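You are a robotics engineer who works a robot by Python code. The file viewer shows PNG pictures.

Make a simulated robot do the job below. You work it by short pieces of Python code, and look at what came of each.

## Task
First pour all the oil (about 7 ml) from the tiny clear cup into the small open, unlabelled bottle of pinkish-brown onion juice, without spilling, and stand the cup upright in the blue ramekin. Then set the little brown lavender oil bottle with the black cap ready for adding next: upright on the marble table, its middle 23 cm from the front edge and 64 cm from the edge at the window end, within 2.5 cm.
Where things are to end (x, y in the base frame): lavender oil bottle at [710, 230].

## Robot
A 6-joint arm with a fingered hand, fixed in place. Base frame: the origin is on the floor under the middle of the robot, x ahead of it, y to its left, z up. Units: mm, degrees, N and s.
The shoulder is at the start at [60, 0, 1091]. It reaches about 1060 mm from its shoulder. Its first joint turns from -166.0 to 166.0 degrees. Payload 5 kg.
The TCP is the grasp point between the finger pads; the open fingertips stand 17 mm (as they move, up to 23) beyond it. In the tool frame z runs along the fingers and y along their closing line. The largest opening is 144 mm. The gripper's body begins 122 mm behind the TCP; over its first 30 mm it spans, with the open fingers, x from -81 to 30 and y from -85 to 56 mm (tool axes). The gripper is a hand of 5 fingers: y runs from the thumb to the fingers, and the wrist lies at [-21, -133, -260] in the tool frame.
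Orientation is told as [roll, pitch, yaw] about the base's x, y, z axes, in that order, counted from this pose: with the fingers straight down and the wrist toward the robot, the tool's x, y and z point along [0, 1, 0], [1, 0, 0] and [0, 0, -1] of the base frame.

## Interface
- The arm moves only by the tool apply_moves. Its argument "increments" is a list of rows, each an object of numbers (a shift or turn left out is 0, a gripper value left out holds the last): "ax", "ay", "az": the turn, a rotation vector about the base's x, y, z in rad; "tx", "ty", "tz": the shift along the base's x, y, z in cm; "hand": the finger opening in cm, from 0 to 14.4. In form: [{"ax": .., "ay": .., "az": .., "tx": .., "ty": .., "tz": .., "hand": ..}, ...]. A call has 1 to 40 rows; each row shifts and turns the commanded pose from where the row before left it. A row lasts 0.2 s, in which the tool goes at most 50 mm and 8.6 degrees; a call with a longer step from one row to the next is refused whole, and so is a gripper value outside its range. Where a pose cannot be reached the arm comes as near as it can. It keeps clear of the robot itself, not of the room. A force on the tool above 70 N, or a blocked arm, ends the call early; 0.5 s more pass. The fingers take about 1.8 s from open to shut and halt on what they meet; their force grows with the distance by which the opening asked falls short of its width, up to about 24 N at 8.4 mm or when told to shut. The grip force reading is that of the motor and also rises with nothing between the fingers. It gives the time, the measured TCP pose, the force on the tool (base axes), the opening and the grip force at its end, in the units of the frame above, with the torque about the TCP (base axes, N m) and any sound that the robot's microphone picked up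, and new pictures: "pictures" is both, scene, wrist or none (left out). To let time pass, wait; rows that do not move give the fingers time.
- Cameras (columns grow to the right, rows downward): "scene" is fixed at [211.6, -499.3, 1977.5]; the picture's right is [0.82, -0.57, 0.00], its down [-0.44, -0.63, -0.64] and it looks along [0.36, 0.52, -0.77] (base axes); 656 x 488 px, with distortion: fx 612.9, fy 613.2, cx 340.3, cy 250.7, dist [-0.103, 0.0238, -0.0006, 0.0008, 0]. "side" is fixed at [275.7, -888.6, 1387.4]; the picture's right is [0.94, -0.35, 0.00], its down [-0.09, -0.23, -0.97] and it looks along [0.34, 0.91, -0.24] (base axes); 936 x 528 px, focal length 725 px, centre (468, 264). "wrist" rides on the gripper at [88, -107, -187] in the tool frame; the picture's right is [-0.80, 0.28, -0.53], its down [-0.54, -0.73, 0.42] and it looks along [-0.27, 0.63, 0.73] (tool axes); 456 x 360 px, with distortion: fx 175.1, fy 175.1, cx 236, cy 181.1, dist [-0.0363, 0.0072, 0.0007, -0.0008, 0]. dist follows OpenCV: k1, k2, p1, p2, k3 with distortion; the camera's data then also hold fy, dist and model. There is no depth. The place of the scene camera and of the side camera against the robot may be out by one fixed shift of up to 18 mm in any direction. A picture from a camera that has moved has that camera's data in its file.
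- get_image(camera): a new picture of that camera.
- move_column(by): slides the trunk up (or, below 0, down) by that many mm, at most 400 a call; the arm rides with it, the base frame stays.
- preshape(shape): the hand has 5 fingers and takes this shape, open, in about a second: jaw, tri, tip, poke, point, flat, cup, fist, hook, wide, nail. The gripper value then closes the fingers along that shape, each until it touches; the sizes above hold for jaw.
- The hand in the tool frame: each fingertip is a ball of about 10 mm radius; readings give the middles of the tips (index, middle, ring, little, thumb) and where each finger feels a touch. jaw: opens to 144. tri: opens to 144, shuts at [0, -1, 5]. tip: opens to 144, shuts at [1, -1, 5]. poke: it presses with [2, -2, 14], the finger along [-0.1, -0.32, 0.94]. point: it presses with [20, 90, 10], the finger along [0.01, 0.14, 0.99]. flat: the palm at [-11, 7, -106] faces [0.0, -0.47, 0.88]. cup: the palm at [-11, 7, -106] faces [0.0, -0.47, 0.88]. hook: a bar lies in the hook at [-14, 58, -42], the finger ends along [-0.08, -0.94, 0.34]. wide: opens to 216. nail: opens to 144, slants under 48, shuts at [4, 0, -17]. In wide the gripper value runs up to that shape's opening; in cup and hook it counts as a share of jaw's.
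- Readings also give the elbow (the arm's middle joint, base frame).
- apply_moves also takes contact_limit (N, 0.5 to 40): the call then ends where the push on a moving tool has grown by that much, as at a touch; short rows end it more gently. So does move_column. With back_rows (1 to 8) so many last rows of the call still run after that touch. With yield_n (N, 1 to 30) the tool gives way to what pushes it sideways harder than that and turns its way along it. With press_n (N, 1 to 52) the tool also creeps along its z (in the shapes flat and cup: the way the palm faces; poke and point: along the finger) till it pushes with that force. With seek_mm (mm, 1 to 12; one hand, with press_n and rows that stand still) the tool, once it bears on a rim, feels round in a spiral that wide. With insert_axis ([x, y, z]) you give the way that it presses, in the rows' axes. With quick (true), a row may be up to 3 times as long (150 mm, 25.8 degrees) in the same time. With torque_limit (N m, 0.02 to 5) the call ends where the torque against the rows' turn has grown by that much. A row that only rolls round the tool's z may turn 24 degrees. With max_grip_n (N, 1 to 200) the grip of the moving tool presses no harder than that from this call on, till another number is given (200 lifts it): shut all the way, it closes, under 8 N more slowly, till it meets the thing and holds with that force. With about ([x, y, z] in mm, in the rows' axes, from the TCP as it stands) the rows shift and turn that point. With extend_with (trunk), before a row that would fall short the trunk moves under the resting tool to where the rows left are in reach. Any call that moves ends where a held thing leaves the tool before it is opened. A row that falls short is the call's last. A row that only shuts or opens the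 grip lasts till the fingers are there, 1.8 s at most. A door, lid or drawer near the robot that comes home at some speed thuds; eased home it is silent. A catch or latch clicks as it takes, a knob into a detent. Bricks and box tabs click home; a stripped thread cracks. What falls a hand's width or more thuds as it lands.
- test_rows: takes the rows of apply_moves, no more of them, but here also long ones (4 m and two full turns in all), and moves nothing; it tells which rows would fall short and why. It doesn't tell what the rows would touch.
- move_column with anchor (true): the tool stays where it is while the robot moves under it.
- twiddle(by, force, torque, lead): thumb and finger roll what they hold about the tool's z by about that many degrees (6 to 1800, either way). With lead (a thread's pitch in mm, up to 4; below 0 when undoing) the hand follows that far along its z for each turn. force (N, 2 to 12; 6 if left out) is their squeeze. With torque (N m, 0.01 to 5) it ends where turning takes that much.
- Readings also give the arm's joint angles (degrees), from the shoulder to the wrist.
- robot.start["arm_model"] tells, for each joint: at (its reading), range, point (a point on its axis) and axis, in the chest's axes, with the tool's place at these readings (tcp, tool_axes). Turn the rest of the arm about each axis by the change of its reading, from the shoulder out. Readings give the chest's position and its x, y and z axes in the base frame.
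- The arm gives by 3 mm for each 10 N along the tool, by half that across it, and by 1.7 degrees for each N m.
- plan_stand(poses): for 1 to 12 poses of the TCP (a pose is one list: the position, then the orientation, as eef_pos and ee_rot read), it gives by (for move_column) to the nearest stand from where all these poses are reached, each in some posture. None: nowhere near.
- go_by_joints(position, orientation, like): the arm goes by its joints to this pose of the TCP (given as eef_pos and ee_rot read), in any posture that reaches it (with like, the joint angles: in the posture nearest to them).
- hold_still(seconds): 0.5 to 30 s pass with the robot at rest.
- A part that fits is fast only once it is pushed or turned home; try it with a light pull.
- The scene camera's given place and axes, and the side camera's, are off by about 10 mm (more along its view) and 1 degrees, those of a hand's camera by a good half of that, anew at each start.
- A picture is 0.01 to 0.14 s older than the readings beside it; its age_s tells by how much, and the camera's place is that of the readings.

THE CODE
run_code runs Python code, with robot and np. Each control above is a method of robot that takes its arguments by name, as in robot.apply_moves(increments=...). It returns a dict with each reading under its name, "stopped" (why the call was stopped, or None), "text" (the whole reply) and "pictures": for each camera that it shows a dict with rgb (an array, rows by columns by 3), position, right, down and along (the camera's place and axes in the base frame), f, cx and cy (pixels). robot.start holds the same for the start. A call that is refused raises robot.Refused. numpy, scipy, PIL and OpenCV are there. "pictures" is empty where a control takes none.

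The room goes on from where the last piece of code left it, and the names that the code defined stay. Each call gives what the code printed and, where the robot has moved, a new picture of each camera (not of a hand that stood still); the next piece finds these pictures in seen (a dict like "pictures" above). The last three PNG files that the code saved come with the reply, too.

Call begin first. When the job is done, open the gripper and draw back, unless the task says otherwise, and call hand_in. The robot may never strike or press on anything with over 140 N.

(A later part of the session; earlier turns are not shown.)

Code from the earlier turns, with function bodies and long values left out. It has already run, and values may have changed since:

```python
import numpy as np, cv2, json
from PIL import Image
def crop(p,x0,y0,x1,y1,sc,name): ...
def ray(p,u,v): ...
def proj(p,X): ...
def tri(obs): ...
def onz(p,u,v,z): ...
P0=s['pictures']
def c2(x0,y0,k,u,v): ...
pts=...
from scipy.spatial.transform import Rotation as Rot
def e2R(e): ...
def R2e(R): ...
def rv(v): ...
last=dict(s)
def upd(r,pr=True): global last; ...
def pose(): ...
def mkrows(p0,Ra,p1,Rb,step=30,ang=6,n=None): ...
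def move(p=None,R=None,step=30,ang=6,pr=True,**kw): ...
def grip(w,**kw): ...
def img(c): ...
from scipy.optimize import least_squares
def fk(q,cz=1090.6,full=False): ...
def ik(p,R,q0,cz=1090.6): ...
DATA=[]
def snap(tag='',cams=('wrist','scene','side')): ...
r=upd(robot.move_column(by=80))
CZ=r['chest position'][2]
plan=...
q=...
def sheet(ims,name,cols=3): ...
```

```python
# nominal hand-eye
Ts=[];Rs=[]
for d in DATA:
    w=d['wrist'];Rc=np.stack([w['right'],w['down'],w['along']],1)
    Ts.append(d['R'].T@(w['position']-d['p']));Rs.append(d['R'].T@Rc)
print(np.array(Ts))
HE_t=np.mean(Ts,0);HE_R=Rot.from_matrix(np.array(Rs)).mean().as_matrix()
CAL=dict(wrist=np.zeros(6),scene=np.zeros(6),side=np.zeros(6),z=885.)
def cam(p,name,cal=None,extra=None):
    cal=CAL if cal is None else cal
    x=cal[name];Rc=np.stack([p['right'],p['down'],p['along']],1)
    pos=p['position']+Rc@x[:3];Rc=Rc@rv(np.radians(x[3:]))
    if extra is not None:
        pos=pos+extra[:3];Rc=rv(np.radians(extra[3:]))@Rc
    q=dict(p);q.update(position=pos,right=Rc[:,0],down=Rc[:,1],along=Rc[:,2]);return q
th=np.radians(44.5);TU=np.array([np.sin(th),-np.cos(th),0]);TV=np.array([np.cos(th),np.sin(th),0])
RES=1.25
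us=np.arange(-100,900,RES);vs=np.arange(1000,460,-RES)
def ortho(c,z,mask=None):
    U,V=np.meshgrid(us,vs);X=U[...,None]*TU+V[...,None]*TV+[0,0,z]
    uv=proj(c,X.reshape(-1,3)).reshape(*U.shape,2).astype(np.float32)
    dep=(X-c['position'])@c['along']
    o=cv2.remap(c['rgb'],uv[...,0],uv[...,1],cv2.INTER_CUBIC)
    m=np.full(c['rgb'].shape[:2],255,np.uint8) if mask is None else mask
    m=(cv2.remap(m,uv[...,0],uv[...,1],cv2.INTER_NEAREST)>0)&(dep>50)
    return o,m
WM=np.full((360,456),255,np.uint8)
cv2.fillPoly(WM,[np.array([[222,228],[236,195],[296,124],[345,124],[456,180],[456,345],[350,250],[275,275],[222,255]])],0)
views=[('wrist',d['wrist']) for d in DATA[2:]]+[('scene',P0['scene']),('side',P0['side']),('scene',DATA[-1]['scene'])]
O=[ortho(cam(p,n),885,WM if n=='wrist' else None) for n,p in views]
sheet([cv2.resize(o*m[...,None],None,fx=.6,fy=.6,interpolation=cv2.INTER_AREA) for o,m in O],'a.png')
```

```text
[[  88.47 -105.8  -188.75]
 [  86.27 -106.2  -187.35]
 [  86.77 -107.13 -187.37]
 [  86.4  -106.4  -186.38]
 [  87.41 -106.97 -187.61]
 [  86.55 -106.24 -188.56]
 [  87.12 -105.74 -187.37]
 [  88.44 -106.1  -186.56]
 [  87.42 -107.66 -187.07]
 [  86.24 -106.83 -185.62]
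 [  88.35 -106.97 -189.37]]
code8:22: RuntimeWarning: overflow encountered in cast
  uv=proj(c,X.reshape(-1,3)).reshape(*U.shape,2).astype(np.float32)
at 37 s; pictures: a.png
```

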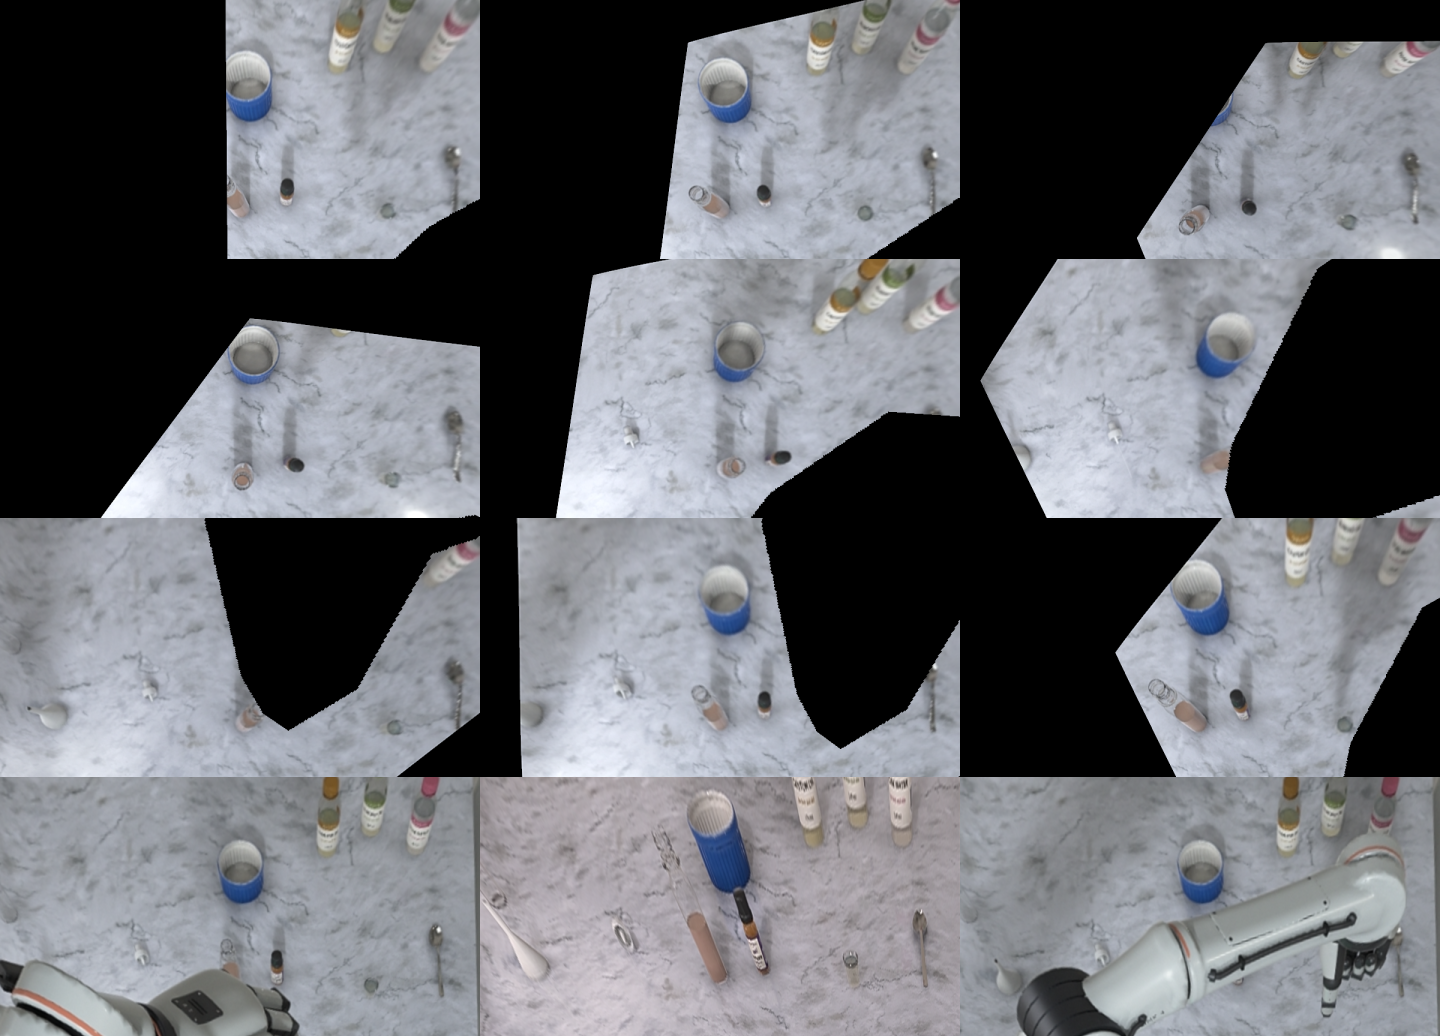

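```python
OBJ=[((680,115),25,125),((756,62),20,75),((851,256),55,55),((865,-97),22,35),((1023,181),35,135),((1154,53),35,135),((1110,170),40,135),((520,260),30,35),((985,-180),30,15),((1030,-135),30,15),((955,-215),20,10),((370,400),40,60)]
def objmask(c,base=None,z=885,grow=10):
    m=np.full(c['rgb'].shape[:2],255,np.uint8) if base is None else base.copy()
    a=np.linspace(0,2*np.pi,16)
    for (x,y),r,h in OBJ:
        X=np.array([[x+(r+grow)*np.cos(t),y+(r+grow)*np.sin(t),zz] for t in a for zz in (z,z+h)])
        if ((X-c['position'])@c['along']).min()<60: continue
        uv=proj(c,X)
        if np.abs(uv).max()>3000: continue
        cv2.fillConvexPoly(m,cv2.convexHull(uv.astype(np.int32)),0)
    return m
SM=np.full((488,656),255,np.uint8)
cv2.fillPoly(SM,[np.array([[0,270],[140,240],[200,250],[275,285],[350,275],[420,310],[425,380],[0,488]])],0)
def hp(o):
    g=cv2.cvtColor(o,cv2.COLOR_RGB2GRAY).astype(np.float32)
    return cv2.GaussianBlur(g,(0,0),1.2)-cv2.GaussianBlur(g,(0,0),6)
def o2w(x,y,z): return (us[0]+x*RES)*TU+(vs[0]-y*RES)*TV+[0,0,z]
def matches(views,extras,S=20,H=18,thr=.7,pairs=None):
    z=CAL['z'];cs=[cam(p,n,extra=e) for (n,p),e in zip(views,extras)]
    O=[ortho(c,z,objmask(c,{'wrist':WM,'scene':SM,'side':None}[n],z)) for c,(n,p) in zip(cs,views)]
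    G=[hp(o) for o,m in O];M=[cv2.erode(m.astype(np.uint8),np.ones((2*H+5,2*H+5),np.uint8)) for o,m in O]
    out=[]
    for i in range(len(views)):
        for j in range(i+1,len(views)):
            if pairs is not None and not pairs(i,j): continue
            for y in range(H+S,len(vs)-H-S,24):
                for x in range(H+S,len(us)-H-S-20,24):
                    if not(M[i][y,x] and M[j][y,x]):continue
                    T=G[i][y-H:y+H+1,x-H:x+H+1]
                    r=cv2.matchTemplate(G[j][y-H-S:y+H+S+1,x-H-S:x+H+S+1],T,cv2.TM_CCOEFF_NORMED)
                    _,mx,_,(a,b)=cv2.minMaxLoc(r)
                    if mx<thr or a in(0,2*S) or b in(0,2*S):continue
                    da=.5*(r[b,a-1]-r[b,a+1])/(r[b,a-1]-2*mx+r[b,a+1]);db=.5*(r[b-1,a]-r[b+1,a])/(r[b-1,a]-2*mx+r[b+1,a])
                    out.append((i,j,proj(cs[i],o2w(x,y,z))[0],proj(cs[j],o2w(x+a+da-S,y+b+db-S,z))[0]))
    return out
def norm(p,uv):
    uv=np.array(uv,float).reshape(-1,2)
    if 'dist' in p:
        K=np.array([[p['f'],0,p['cx']],[0,p.get('fy',p['f']),p['cy']],[0,0,1]])
        xy=cv2.undistortPointsIter(uv[:,None],K,np.array(p['dist'],float),None,None,(3,100,1e-9))[:,0]
    else: xy=(uv-[p['cx'],p['cy']])/p['f']
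    return np.c_[xy,np.ones(len(xy))]
def bundle(views,extras,ms,zfix=None):
    I=np.array([m[0] for m in ms]);J=np.array([m[1] for m in ms])
    A=np.array([norm(views[m[0]][1],m[2])[0] for m in ms]);B=np.array([norm(views[m[1]][1],m[3])[0] for m in ms])
    nv=len(views);isw=np.array([n=='wrist' for n,p in views])
    def un(x): return dict(wrist=x[:6],scene=x[6:12],side=x[12:18],z=x[18]),x[19:].reshape(nv,6)
    def res(x):
        cal,ex=un(x);cs=[cam(p,n,cal,e) for (n,p),e in zip(views,ex)]
        Ps=np.array([c['position'] for c in cs]);Rs=np.array([np.stack([c['right'],c['down'],c['along']],1) for c in cs])
        def hit(I,A):
            d=np.einsum('nij,nj->ni',Rs[I],A);o=Ps[I];return (o+d*((cal['z']-o[:,2])/d[:,2])[:,None])[:,:2]
        return (hit(I,A)-hit(J,B))
    def f(x):
        cal,ex=un(x);r=res(x);n=np.linalg.norm(r,axis=1,keepdims=True)+1e-9
        r=r/n*np.sqrt(np.log1p((n/1.0)**2))*0.7
        sg=np.where(isw[:,None],np.array([.7,.7,.7,.15,.15,.15]),1e-2)
        return np.r_[r.ravel(),(ex/sg).ravel(),cal['wrist']/[5,5,5,.7,.7,.7],cal['scene']/[15,15,15,1,1,1],cal['side']/[15,15,15,1,1,1],0 if zfix is None else (cal['z']-zfix)/.3]
    x0=np.r_[CAL['wrist'],CAL['scene'],CAL['side'],CAL['z'],np.ravel(extras)]
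    r=least_squares(f,x0,max_nfev=40,x_scale='jac')
    cal,ex=un(r.x);e=np.linalg.norm(res(r.x),axis=1)
    sd_=np.sqrt(np.diag(np.linalg.inv(r.jac.T@r.jac)))[:19]
    print(len(ms),'median',np.median(e),[ (int(((I==k)|(J==k)).sum()),round(float(np.median(e[(I==k)|(J==k)])),1)) for k in range(nv)]);print(cal,sd_)
    return cal,ex
views=[('wrist',d['wrist']) for d in DATA[1:]]+[('scene',P0['scene']),('side',P0['side'])]
EX=np.zeros((len(views),6))
for S in (24,10,5):
    ms=matches(views,EX,S=S);CAL,EX=bundle(views,EX,ms)
print(EX)
```

```text
3586 median 0.29464212168555537 [(611, 0.3), (480, 0.3), (486, 0.3), (471, 0.2), (513, 0.3), (710, 0.3), (553, 0.3), (706, 0.3), (517, 0.3), (472, 0.3), (921, 0.3), (732, 0.4)]
{'wrist': array([-9.83,  0.94,  2.48, -0.21,  0.12,  0.53]), 'scene': array([11.31, -0.39, 20.39,  0.27,  0.23,  0.65]), 'side': array([-2.06,  3.76, -3.27,  0.37, -0.23, -0.08]), 'z': np.float64(897.9319641726847)} [0.87 0.63 1.45 0.08 0.06 0.11 1.89 1.6  2.97 0.06 0.09 0.09 2.13 1.55 2.46 0.02 0.11 0.03 1.45]
3992 median 0.20826253809123496 [(734, 0.2), (571, 0.2), (574, 0.2), (521, 0.2), (556, 0.2), (778, 0.2), (572, 0.2), (795, 0.2), (514, 0.2), (499, 0.2), (1032, 0.2), (838, 0.3)]
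{'wrist': array([-9.71,  1.06,  2.19, -0.19,  0.12,  0.56]), 'scene': array([12.04,  0.04, 19.61,  0.29,  0.2 ,  0.67]), 'side': array([-1.96,  3.65, -3.91,  0.38, -0.24, -0.08]), 'z': np.float64(898.1345033466638)} [0.84 0.6  1.39 0.08 0.06 0.1  1.74 1.47 2.83 0.05 0.08 0.09 1.99 1.48 2.34 0.02 0.11 0.03 1.39]
4212 median 0.21794163360369465 [(790, 0.3), (566, 0.2), (581, 0.2), (541, 0.2), (591, 0.2), (815, 0.2), (603, 0.2), (893, 0.3), (646, 0.2), (511, 0.2), (1023, 0.2), (864, 0.3)]
{'wrist': array([-9.62,  0.95,  1.93, -0.2 ,  0.14,  0.58]), 'scene': array([11.76, -0.02, 19.13,  0.3 ,  0.21,  0.68]), 'side': array([-2.37,  3.24, -4.23,  0.38, -0.22, -0.07]), 'z': np.float64(898.4605875494211)} [0.84 0.6  1.38 0.08 0.06 0.1  1.69 1.41 2.81 0.05 0.08 0.08 1.97 1.47 2.31 0.02 0.11 0.03 1.38]
[[ 0.52  0.51  0.42  0.07  0.04 -0.03]
 [ 0.16 -0.   -0.09 -0.04  0.02  0.02]
 [-0.09  0.08  0.36  0.07 -0.02 -0.06]
 [-0.09  0.23  0.16 -0.07 -0.09 -0.02]
 [ 0.    0.24 -0.65  0.01  0.07  0.06]
 [-0.46 -0.94  0.75  0.05 -0.01  0.02]
 [-0.1  -0.14  0.17  0.03 -0.01 -0.09]
 [ 0.48  0.36 -0.86  0.05 -0.02  0.04]
 [-0.68 -0.35  0.77 -0.01 -0.09  0.11]
 [ 0.22  0.03 -0.99 -0.05  0.08 -0.06]
 [ 0.    0.   -0.    0.    0.   -0.  ]
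 [-0.   -0.   -0.    0.   -0.    0.  ]]
at 37 s; pictures: none, as the robot has not moved
```

```python
sc=cam(P0['scene'],'scene');sd=cam(P0['side'],'side')
for k,(a,b) in pts.items():
    print(k,tri([(sc,*c2(320,160,4,*a)),(sd,*c2(440,280,4,*b))]))
def zoom(c,X,half=40,out=400,circ=(),marks=(),up=np.array([0,0,1.]),raw=False,boost=1.0):
    """virtual pinhole view centred on X; half = half-width in mm at X"""
    X=np.array(X,float);o=c['position'];a=X-o;D=np.linalg.norm(a);a/=D
    r=np.cross(a,up)
    if np.linalg.norm(r)<.05:r=np.cross(a,[1,0,0])
    r/=np.linalg.norm(r);dn=np.cross(a,r)
    v=dict(position=o,right=r,down=dn,along=a,f=out/2/half*D,cx=(out-1)/2,cy=(out-1)/2)
    g=(np.arange(out)-v['cx'])/v['f'];U,V=np.meshgrid(g,g)
    uv=proj(c,(o+100*(a+U[...,None]*r+V[...,None]*dn)).reshape(-1,3)).reshape(out,out,2).astype(np.float32)
    im=cv2.remap(c['rgb'].astype(np.float32),uv[...,0],uv[...,1],cv2.INTER_LANCZOS4)
    im=np.clip((im-im.mean())*boost+im.mean(),0,255).astype(np.uint8)
    v['rgb']=im.copy()
    for ci in circ:
        C,rad=ci[:2];ax=np.array(ci[2] if len(ci)>2 else [0,0,1.]);e1=np.cross(ax,[.3,.9,.1]);e1/=np.linalg.norm(e1);e2=np.cross(ax,e1)
        for t in np.linspace(0,2*np.pi,28,endpoint=False):
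            p=proj(v,np.array(C)+rad*(np.cos(t)*e1+np.sin(t)*e2))[0];cv2.circle(im,(int(round(p[0])),int(round(p[1]))),1,(255,0,0),-1)
    for m in marks:
        p=proj(v,np.array(m,float))[0];cv2.drawMarker(im,(int(round(p[0])),int(round(p[1]))),(0,255,0),cv2.MARKER_CROSS,9,1)
    return (im,v) if raw else im
CS=[cam(p,n,extra=e) for (n,p),e in zip(views,EX)]
B=tri([(sc,*c2(320,160,4,*pts['bottop'][0])),(sd,*c2(440,280,4,*pts['bottop'][1]))])[0]
sheet([zoom(CS[i],B,30,400,marks=[B]) for i in (2,3,4,5,7,8,9,10,11)],'a.png')
C=tri([(sc,*c2(320,160,4,*pts['cuprim'][0])),(sd,*c2(440,280,4,*pts['cuprim'][1]))])[0]
sheet([zoom(CS[i],C-[0,0,10],30,400,marks=[C],boost=1.5) for i in (1,2,3,4,7,9,10,11)],'b.png')
```

```text
cuprim (array([865.5, -98.6, 923.8]), [0.2, 0.2])
bottop (array([ 681.9,  109. , 1012. ]), [0.2, 0.2])
lavtop (array([757.8,  57.3, 963.8]), [0.6, 0.6])
lavbot (array([757.8,  57.9, 896. ]), [0.4, 0.4])
ramrim (array([849.5, 244.4, 944.9]), [0.2, 0.2])
orange (array([1016.1,  166.3, 1025.8]), [0.4, 0.4])
pink (array([1143.5,   40.6, 1025. ]), [0.7, 0.7])
spoonend (array([ 962.8, -207.7,  899.9]), [0.4, 0.4])
at 37 s; pictures: a.png, b.png
```

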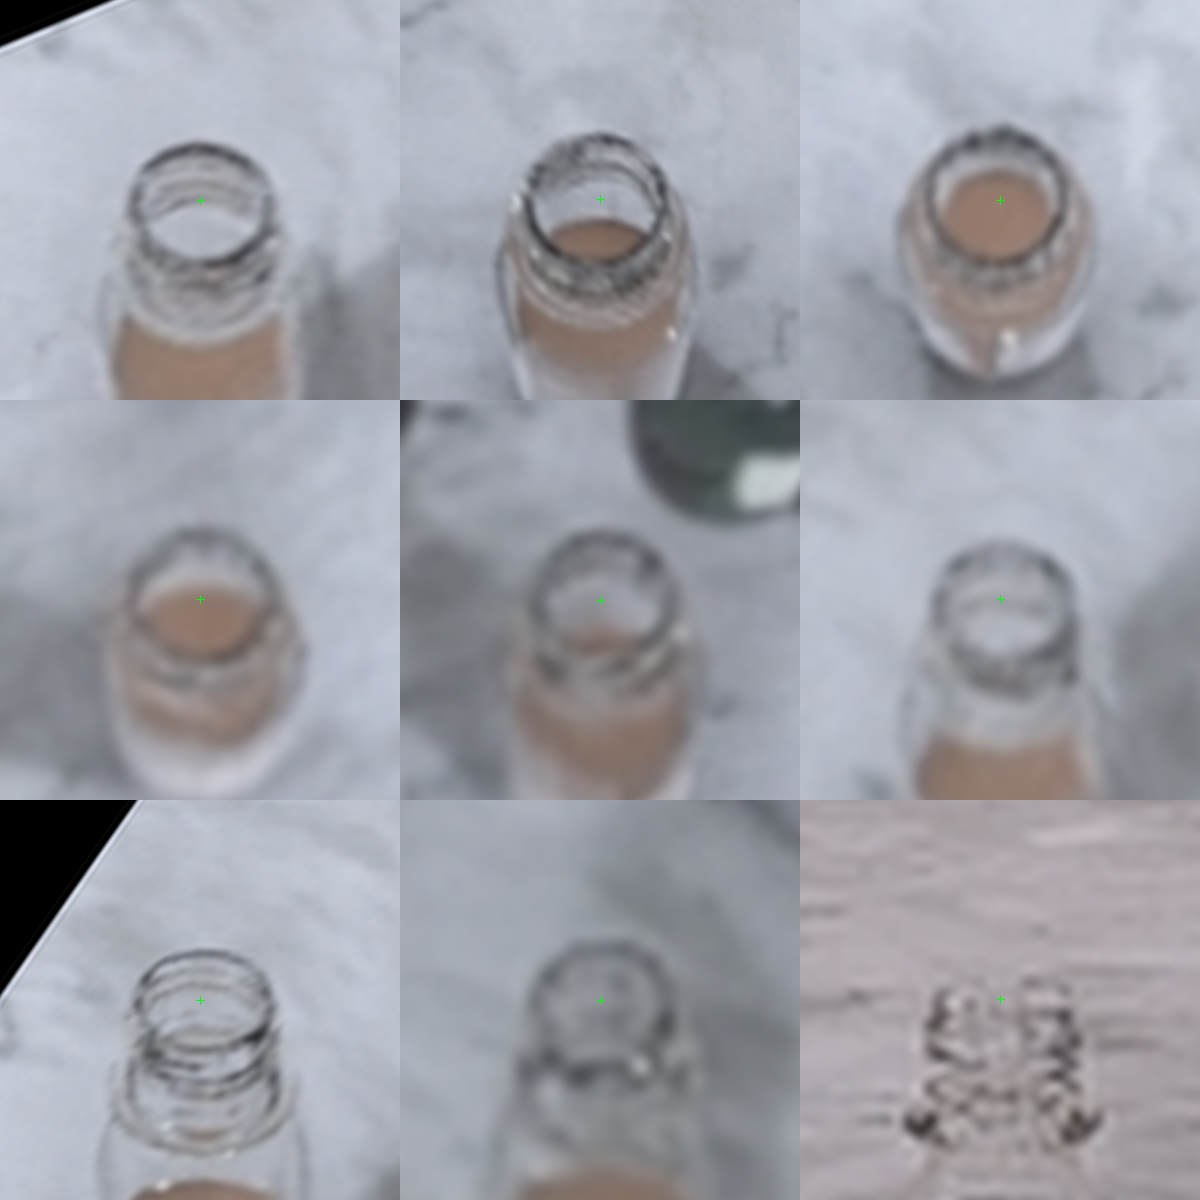

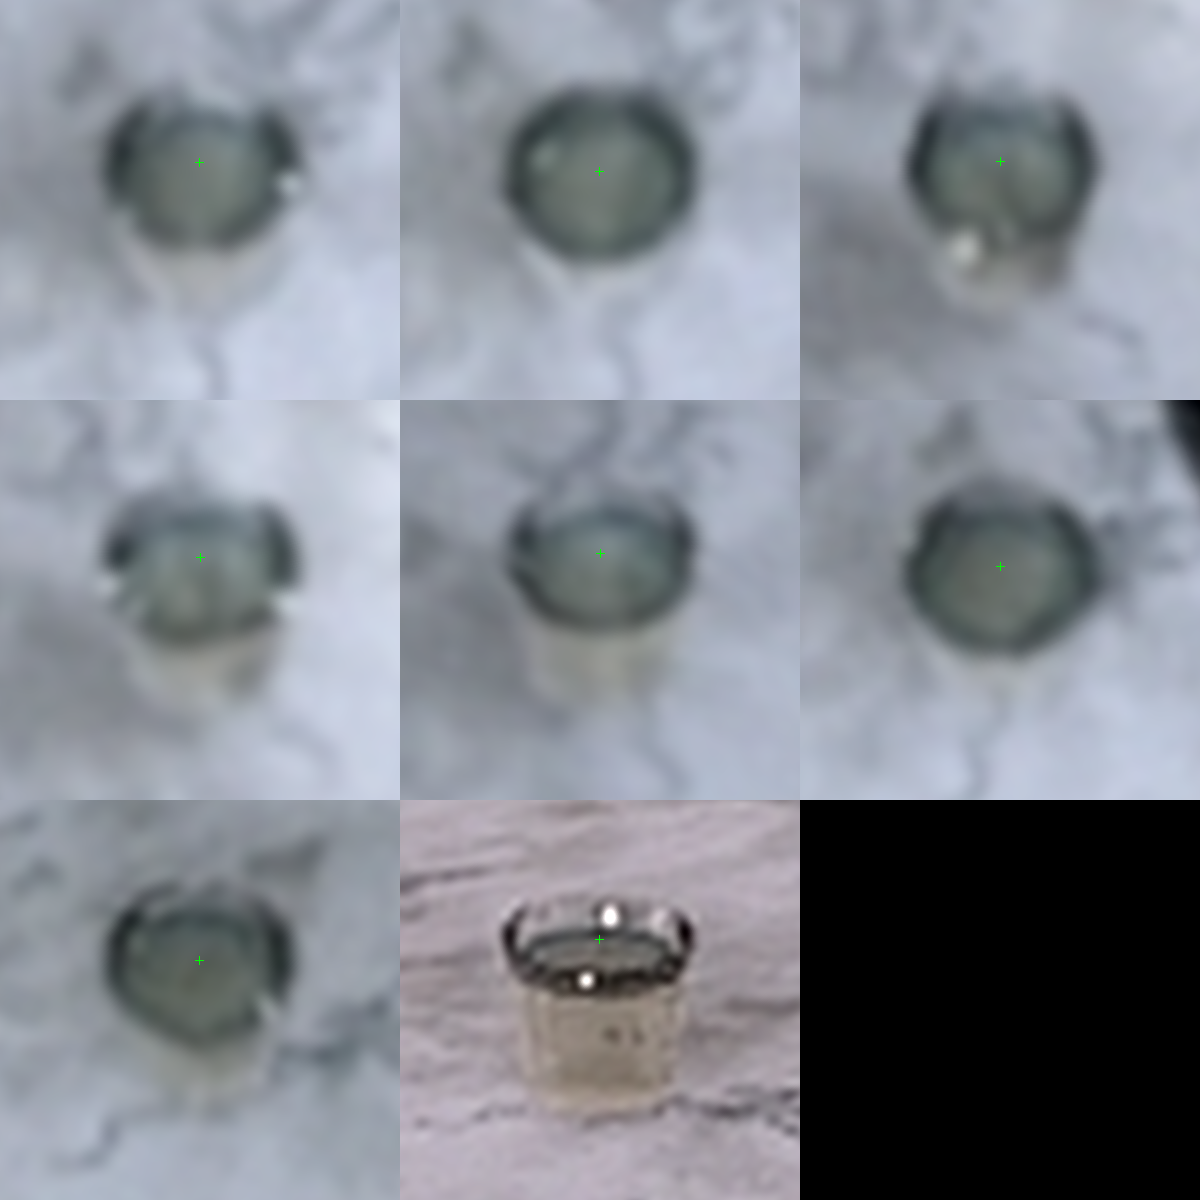

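```python
def tipsW(d): return d['p']+d['tips']@d['R'].T
def zt(d,n,half=55,out=400,extra=()):
    c=cam(d[n],n);T=tipsW(d)[[0,4]]
    return zoom(c,T.mean(0),half,out,circ=[(t,10,(t-c['position'])/np.linalg.norm(t-c['position'])) for t in T]+list(extra),boost=1.3)
sheet([zt(DATA[i],'side') for i in (2,3,4,6,7,10)]+[zt(DATA[i],n) for i,n in ((2,'scene'),(10,'scene'),(10,'wrist'))],'a.png')
RM=np.array([849.5,244.4,944.9])
sheet([zoom(CS[i],RM-[0,0,15],60,460,circ=[(RM,41),(RM,45)]) for i in (2,4,5,6,10,11)],'b.png')
```

```text
at 37 s; pictures: a.png, b.png
```

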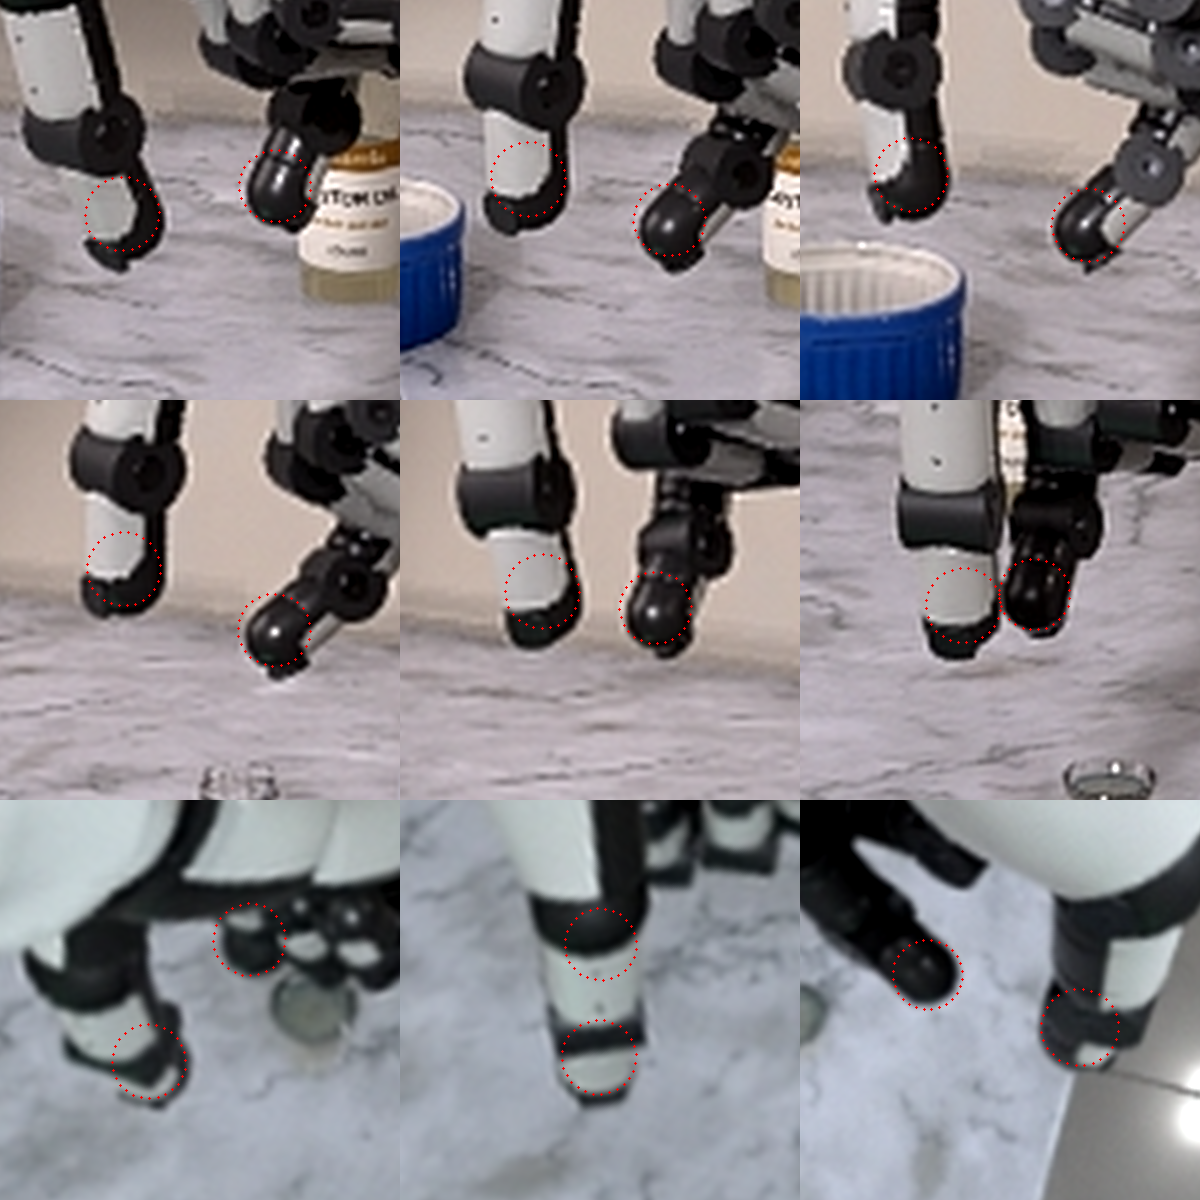

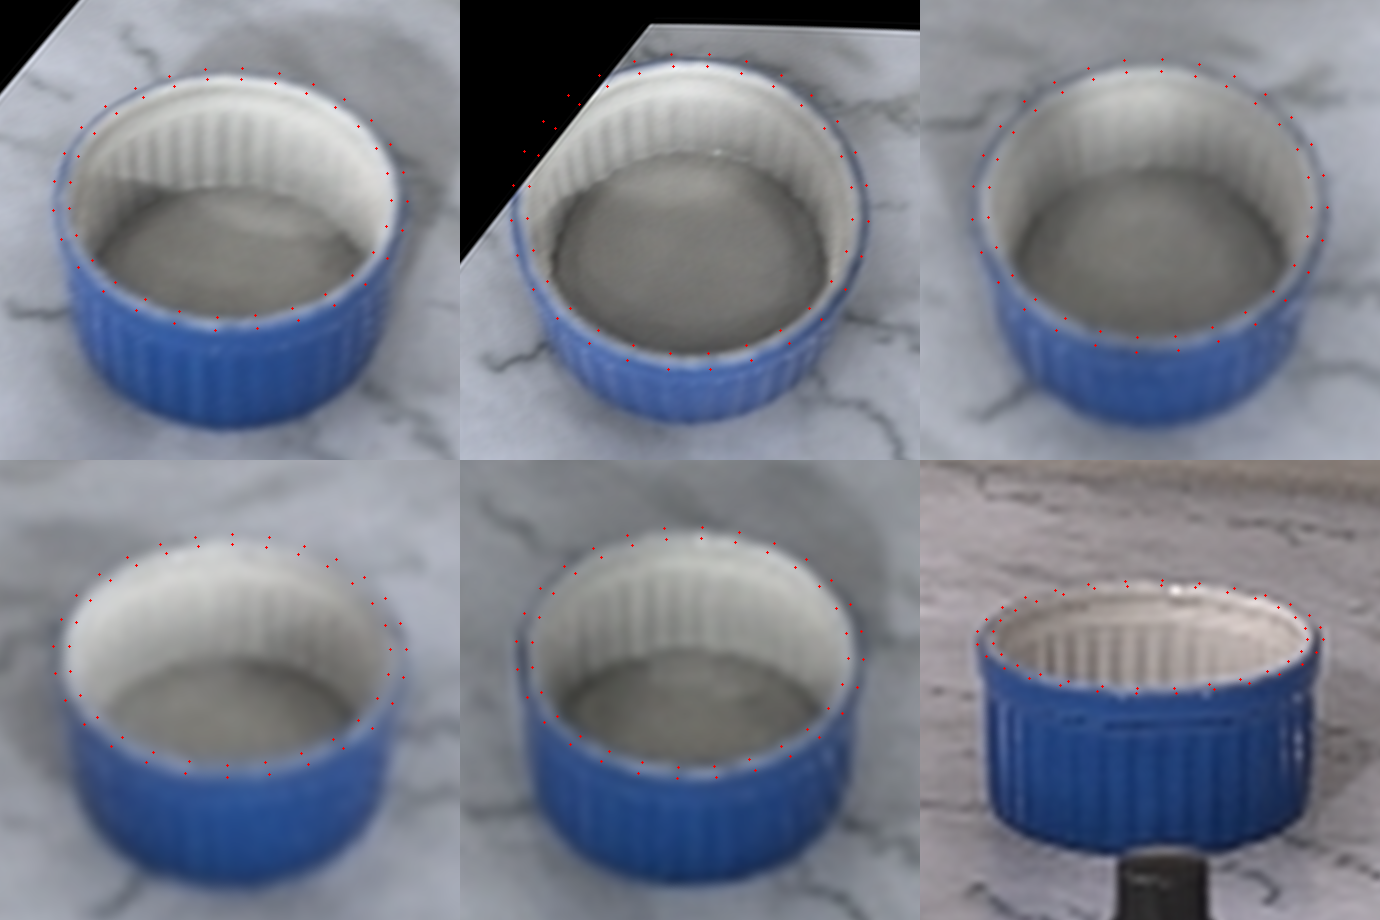

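```python
Z=np.array([0,0,1.])
def RL(psi,lam):
    a=np.radians(psi);l=np.radians(lam)
    y=np.array([np.cos(a),np.sin(a),0]);u=np.array([-np.sin(a),np.cos(a),0])
    return np.stack([np.cos(l)*u-np.sin(l)*Z,y,-np.cos(l)*Z-np.sin(l)*u],1)
print(last['joint angles'],last['chest position'])
CZ=last['chest position'][2]
for psi in (0,20,40,60):
    print('psi',psi)
    q,e=ik(np.array([865,-98,915.]),RL(psi,0),last['joint angles'],CZ)
    for lam in (-15,-30,-40):
        q,e=ik(np.array([865,-98,915.]),RL(psi,lam),q,CZ);print(' pick',lam,q,round(e,1))
    for lam in (-35,-20,0,20,40,60,75,90):
        q,e=ik(np.array([682,109,1030.]),RL(psi,lam),q,CZ);pp=fk(q,CZ,True)[2];print(' pour',lam,q,round(e,1),pp[3].round(),pp[5].round(),pp[6].round())
```

```text
[16.0, 52.3, 0.0, 49.2, -3.6, 75.2, -73.0] [2.0, -0.5, 1168.4]
psi 0
 pick -15 [ 15.46  57.5    0.    61.54  30.55  38.94 -49.41] 0.0
 pick -30 [ 20.15  64.06   0.    54.02  40.92  52.88 -58.44] 0.0
 pick -40 [ 22.74  69.91   0.    47.3   44.76  62.45 -60.85] 0.0
 pour -35 [  6.72  21.56   0.   111.65  69.09  37.57 -69.37] 0.0 [ 225.  -20. 1483.] [ 549.  -58. 1231.] [ 591.  -26. 1185.]
 pour -20 [ -0.01  17.67   0.   111.15  46.87  23.2  -44.49] 0.0 [ 204.   -0. 1494.] [ 549.    0. 1267.] [ 591.   19. 1215.]
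 pour 0 [-10.19  16.79   0.   108.65 -24.66  21.97  20.77] 0.0 [ 197.   25. 1496.] [ 549.   88. 1290.] [ 591.   88. 1234.]
 pour 20 [-20.02  20.78   0.   104.33 -64.03  40.84  42.46] 0.0 [ 212.   55. 1486.] [ 549.  178. 1282.] [ 591.  159. 1229.]
 pour 40 [-28.02  28.6    0.    98.74 -83.87  62.06  41.06] 0.0 [ 240.   96. 1461.] [ 549.  260. 1243.] [ 591.  224. 1200.]
 pour 60 [-33.52  38.82   0.    92.49 -99.87  82.09  32.85] 0.0 [ 270.  139. 1420.] [ 549.  324. 1179.] [ 591.  275. 1151.]
 pour 75 [ -35.98   47.23    0.     87.78 -111.99   96.15   24.22] 0.0 [ 291.  168. 1380.] [ 549.  355. 1118.] [ 591.  301. 1103.]
 pour 90 [ -37.07   55.73    0.     83.37 -125.27  109.57   13.77] 0.0 [ 311.  189. 1336.] [ 549.  369. 1051.] [ 591.  313. 1051.]
psi 20
 pick -15 [ 17.67  69.18   0.    39.89  23.58  63.66 -69.49] 0.0
 pick -30 [ 21.16  86.57   0.    11.76  22.16  85.07 -66.41] 11.8
 pick -40 [ 23.06  88.5    0.    11.76  27.48  88.91 -66.29] 30.0
 pour -35 [  9.55  30.72   0.    97.3   48.69  58.9  -76.4 ] 0.0 [ 271.  -36. 1453.] [ 614.  -93. 1231.] [ 642.  -49. 1185.]
 pour -20 [  4.17  24.08   0.   101.76  43.27  43.53 -68.65] 0.0 [ 239.  -13. 1476.] [ 594.  -39. 1267.] [ 627.   -7. 1215.]
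 pour 0 [ -4.94  18.11   0.   106.79  19.69  24.32 -42.62] 0.0 [ 206.   13. 1493.] [ 564.   43. 1290.] [ 604.   58. 1234.]
 pour 20 [-15.18  16.61   0.   110.27 -49.72  21.4   21.19] 0.0 [ 194.   36. 1496.] [ 533.  128. 1282.] [ 579.  125. 1229.]
 pour 40 [-24.76  20.13   0.   111.72 -91.84  40.18  46.61] 0.0 [ 204.   66. 1487.] [ 505.  205. 1243.] [ 557.  186. 1200.]
 pour 60 [ -32.06   28.07    0.    110.96 -112.21   62.83   46.73] 0.0 [ 230.  107. 1462.] [ 483.  265. 1179.] [ 539.  234. 1151.]
 pour 75 [ -35.5    36.07    0.    108.99 -124.42   79.77   41.49] 0.0 [ 255.  139. 1432.] [ 473.  294. 1118.] [ 531.  258. 1103.]
 pour 90 [ -37.05   45.03    0.    105.98 -136.88   96.5    33.21] 0.0 [ 282.  167. 1391.] [ 468.  308. 1051.] [ 526.  270. 1051.]
psi 40
 pick -15 [ 18.27  84.27   0.    11.76  13.84  88.33 -86.23] 22.9
 pick -30 [ 20.65  86.06   0.    11.76  17.98  95.25 -84.25] 61.0
 pick -40 [ 22.1   87.58   0.    11.76  20.88  99.61 -82.25] 84.8
 pour -35 [  9.44  41.47   0.    79.4   31.47  80.59 -86.21] 0.0 [ 320.  -43. 1408.] [ 687. -104. 1231.] [ 699.  -53. 1185.]
 pour -20 [  5.82  32.32   0.    88.96  32.49  63.85 -85.05] 0.0 [ 281.  -23. 1447.] [ 650.  -60. 1267.] [ 670.  -19. 1215.]
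 pour 0 [ -0.76  22.03   0.   101.15  32.39  39.7  -80.64] 0.0 [ 229.    2. 1482.] [ 594.    7. 1290.] [ 626.   34. 1234.]
 pour 20 [ -9.11  15.41   0.   111.91  16.97  14.17 -59.7 ] 0.0 [ 190.   21. 1499.] [ 535.   76. 1282.] [ 580.   89. 1229.]
 pour 40 [ -18.19   14.2     0.    120.19   75.53  -17.94 -108.52] 0.0 [ 178.   39. 1502.] [ 483.  139. 1243.] [ 538.  138. 1200.]
 pour 60 [-26.18  19.49   0.   124.88  66.78 -47.03 -89.73] 0.0 [ 199.   68. 1489.] [ 442.  188. 1179.] [ 505.  178. 1151.]
 pour 75 [-30.32  27.34   0.   125.49  69.32 -69.39 -82.77] 0.0 [ 230.   99. 1465.] [ 422.  212. 1118.] [ 489.  197. 1103.]
 pour 90 [-32.26  37.38   0.   123.5   74.06 -91.5  -76.66] 0.0 [ 268.  131. 1426.] [ 413.  223. 1051.] [ 481.  207. 1051.]
psi 60
 pick -15 [  17.71   83.92    0.     11.76    9.74   98.06 -105.89] 62.0
 pick -30 [  19.09   85.12    0.     11.76   10.13  105.47 -102.21] 106.7
 pick -40 [ 20.09  86.25   0.    11.76  10.89 110.34 -99.38] 134.9
 pour -35 [  7.31  54.09   0.    57.37  14.28 104.54 -99.06] 0.0 [ 367.  -39. 1345.] [ 760.  -90. 1231.] [ 753.  -37. 1185.]
 pour -20 [   5.35   41.78    0.     73.41   19.82   84.51 -100.38] 0.0 [ 324.  -25. 1406.] [ 710.  -61. 1267.] [ 714.  -15. 1215.]
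 pour 0 [   1.7    27.9     0.     92.35   28.66   57.89 -103.65] 0.0 [ 260.   -6. 1463.] [ 634.  -17. 1290.] [ 655.   19. 1234.]
 pour 20 [  -3.24   17.47    0.    109.04   44.71   30.65 -113.8 ] 0.0 [ 203.    8. 1494.] [ 556.   28. 1282.] [ 593.   55. 1229.]
 pour 40 [  -8.79   12.23    0.    120.89  105.35   10.88 -172.  ] 11.7 [ 172.   17. 1506.] [ 494.   67. 1254.] [ 545.   86. 1210.]
 pour 60 [ -12.05   10.11    0.    119.52  101.52    2.48 -172.  ] 92.1 [ 158.   21. 1510.] [ 492.   92. 1279.] [ 544.  106. 1234.]
 pour 75 [-18.79  22.01   0.   135.51  30.7  -65.72 -67.9 ] 0.0 [ 220.   54. 1482.] [ 402.  116. 1118.] [ 470.  126. 1103.]
 pour 90 [-20.54  33.15   0.   134.45  41.7  -93.15 -65.1 ] 0.0 [ 272.   79. 1443.] [ 390.  124. 1051.] [ 459.  132. 1051.]
at 37 s; pictures: none, as the robot has not moved
```

```python
for cz in (1090,1010,940):
  for psi in (0,15,30):
    print('cz',cz,'psi',psi)
    q,e=ik(np.array([865,-98,915.]),RL(0,-10),last['joint angles'],cz)
    q,e=ik(np.array([865,-98,915.]),RL(0,-35),q,cz);print(' pick',q,round(e,1),fk(q,cz,True)[2][3].round())
    L=[]
    for lam in range(-35,91,5):
        q,e=ik(np.array([682,100,1030.]),RL(psi,lam),q,cz);L.append(np.r_[q,e])
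    L=np.array(L);print('  min q6',L[:,5].min().round(),'max rate',np.abs(np.diff(L[:,:7],axis=0)).max(0)/5,'err',L[:,7].max().round(1),'end',L[-1,:7])
```

```text
cz 1090 psi 0
 pick [ 21.5   60.26   0.    51.52  37.84  61.6  -54.8 ] 0.0 [ 364. -120. 1232.]
  min q6 30.0 max rate [0.52 0.51 0.   0.21 2.55 0.92 2.12] err 0.0 end [ -36.39   46.42    0.     87.21 -125.4   108.88    8.64]
cz 1090 psi 15
 pick [ 21.5   60.26   0.    51.52  37.84  61.6  -54.8 ] 0.0 [ 364. -120. 1232.]
  min q6 32.0 max rate [0.52 0.54 0.   0.16 2.44 0.99 1.98] err 0.0 end [ -36.64   37.25    0.    104.33 -131.44   96.56   23.28]
cz 1090 psi 30
 pick [ 21.5   60.26   0.    51.52  37.84  61.6  -54.8 ] 0.0 [ 364. -120. 1232.]
  min q6 24.0 max rate [0.5  0.6  0.   0.42 3.35 1.26 2.9 ] err 0.0 end [ -34.48   29.37    0.    118.87 -144.04   87.5    36.84]
cz 1010 psi 0
 pick [ 21.5   55.77   0.    48.19  31.66  67.4  -49.1 ] 0.0 [ 352. -115. 1177.]
  min q6 43.0 max rate [0.52 0.43 0.   0.18 1.91 0.77 1.36] err 0.0 end [ -36.39   38.9     0.     87.18 -125.31  108.81    1.12]
cz 1010 psi 15
 pick [ 21.5   55.77   0.    48.19  31.66  67.4  -49.1 ] 0.0 [ 352. -115. 1177.]
  min q6 44.0 max rate [0.52 0.46 0.   0.12 1.84 0.88 1.27] err 0.0 end [ -36.64   28.65    0.    104.3  -128.94   94.31   15.64]
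cz 1010 psi 30
 pick [ 21.5   55.77   0.    48.19  31.66  67.4  -49.1 ] 0.0 [ 352. -115. 1177.]
  min q6 35.0 max rate [0.5  0.51 0.   0.4  2.39 1.15 1.88] err 0.0 end [ -34.48   19.38    0.    118.84 -138.82   81.73   29.6 ]
cz 940 psi 0
 pick [ 21.5   54.24   0.    41.11  25.63  74.44 -44.05] 0.0 [ 348. -114. 1115.]
  min q6 53.0 max rate [0.52 0.35 0.   0.24 1.61 0.63 0.95] err 0.0 end [ -36.39   33.6     0.     85.02 -125.21  108.75   -6.3 ]
cz 940 psi 15
 pick [ 21.5   54.24   0.    41.11  25.63  74.44 -44.05] 0.0 [ 348. -114. 1115.]
  min q6 55.0 max rate [0.52 0.37 0.   0.2  1.54 0.74 0.87] err 0.0 end [ -36.64   22.45    0.    102.22 -126.46   92.48    8.06]
cz 940 psi 30
 pick [ 21.5   54.24   0.    41.11  25.63  74.44 -44.05] 0.0 [ 348. -114. 1115.]
  min q6 44.0 max rate [0.5  0.44 0.   0.43 1.98 0.99 1.38] err 0.0 end [ -34.48   12.15    0.    116.68 -133.48   77.02   21.95]
at 37 s; pictures: none, as the robot has not moved
```

```python
move([720,-60,1120],RL(15,-10))
r=upd(robot.move_column(by=-155,anchor=True));print(r['chest position'])
LOG=[]
CMD=list(pose())
def go(p=None,R=None,step=30,ang=6,pr=True,n=None,settle=0,**kw):
    p0,Ra=CMD
    p=p0 if p is None else np.array(p,float);R=Ra if R is None else R
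    rows=mkrows(p0,Ra,p,R,step,ang,n)+[{}]*settle
    for i in range(0,len(rows),40):
        r=upd(robot.apply_moves(increments=rows[i:i+40],**kw),False)
        if r['stopped']: break
    if r['stopped']: CMD[:]=pose()
    else: CMD[:]=[p.copy(),R.copy()]
    if pr: rep()
    return r
def err():
    p,R=pose();return p-CMD[0],np.degrees(Rot.from_matrix(R@CMD[1].T).as_rotvec())
def rep():
    e=err();print(last['stopped'],'p',last['eef_pos'],'err',e[0],e[1],'F',last['contact_force'],'g',last['grip_width'],last['grasp_force'],'q',last['joint angles'],'cz',last['chest position'][2])
for lam in (-35,-15,5,25,45,65,80):
    go([675,100,1090],RL(30,lam),settle=2)
    snap('dry%d'%lam)
sheet([d['wrist']['rgb'] for d in DATA[-7:]],'a.png')
sheet([d['side']['rgb'][100:460,250:706] for d in DATA[-7:]],'b.png')
```

```text
{'stopped': None, 'clock': 38.8, 'eef_pos': [719.0, -58.2, 1119.4], 'ee_rot': [10.1, 0.0, 15.0], 'contact_force': [-0.7, -0.4, -0.4], 'grip_width': 29.4, 'grasp_force': 0.1, 'joint angles': [16.0, 22.1, 0.0, 88.8, 22.6, 53.4, -62.4]}
{'stopped': None, 'clock': 41.5, 'eef_pos': [719.7, -57.0, 1119.2], 'ee_rot': [10.0, 0.0, 15.0], 'contact_force': [-0.4, -0.3, -0.5], 'grip_width': 29.4, 'grasp_force': 0.0, 'joint angles': [16.0, 19.7, 0.0, 70.5, 7.8, 74.5, -55.4]}
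[0.9, 0.7, 1014.9]
None p [671.8, 99.2, 1092.3] err [-3.2 -0.8  2.3] [-0.27  0.07 -0.3 ] F [0.9, -0.4, 0.9] g 29.4 0.2 q [10.9, 23.4, 0.0, 76.3, 24.0, 88.6, -66.3] cz 1015.3
None p [674.0, 99.2, 1090.6] err [-1.  -0.8  0.6] [-0.04 -0.14 -0.3 ] F [-0.5, 0.1, -0.3] g 29.4 0.0 q [4.7, 14.9, 0.0, 82.1, 15.3, 72.6, -60.8] cz 1015.3
None p [675.4, 99.2, 1090.8] err [ 0.4 -0.8  0.8] [-0.21 -0.24 -0.1 ] F [0.2, 0.1, 0.0] g 29.4 0.2 q [-3.9, 7.6, 0.0, 89.1, 0.4, 56.5, -49.5] cz 1015.3
None p [673.3, 98.8, 1090.4] err [-1.7 -1.2  0.4] [-0.05  0.09  0.1 ] F [0.7, 0.0, 0.4] g 29.4 0.1 q [-13.7, 2.4, 0.0, 97.5, -25.9, 44.1, -28.4] cz 1015.3
None p [673.0, 98.7, 1090.8] err [-2.  -1.3  0.8] [-0.21 -0.24 -0.1 ] F [0.3, 0.9, 0.8] g 29.4 0.1 q [-23.4, 0.8, 0.0, 105.9, -66.2, 43.2, 1.1] cz 1015.3
None p [672.9, 97.2, 1091.2] err [-2.1 -2.8  1.2] [-0.19  0.12 -0.1 ] F [0.1, -0.2, -0.7] g 29.4 0.1 q [-30.5, 3.5, 0.0, 112.9, -101.7, 54.9, 19.2] cz 1015.3
None p [673.0, 97.7, 1088.7] err [-2.  -2.3 -1.3] [ 0.06 -0.31  0.1 ] F [-0.5, -0.4, 0.3] g 29.4 0.0 q [-33.8, 8.0, 0.0, 117.3, -123.0, 68.3, 24.5] cz 1015.3
at 56 s; pictures: scene, wrist, side, a.png, b.png
```

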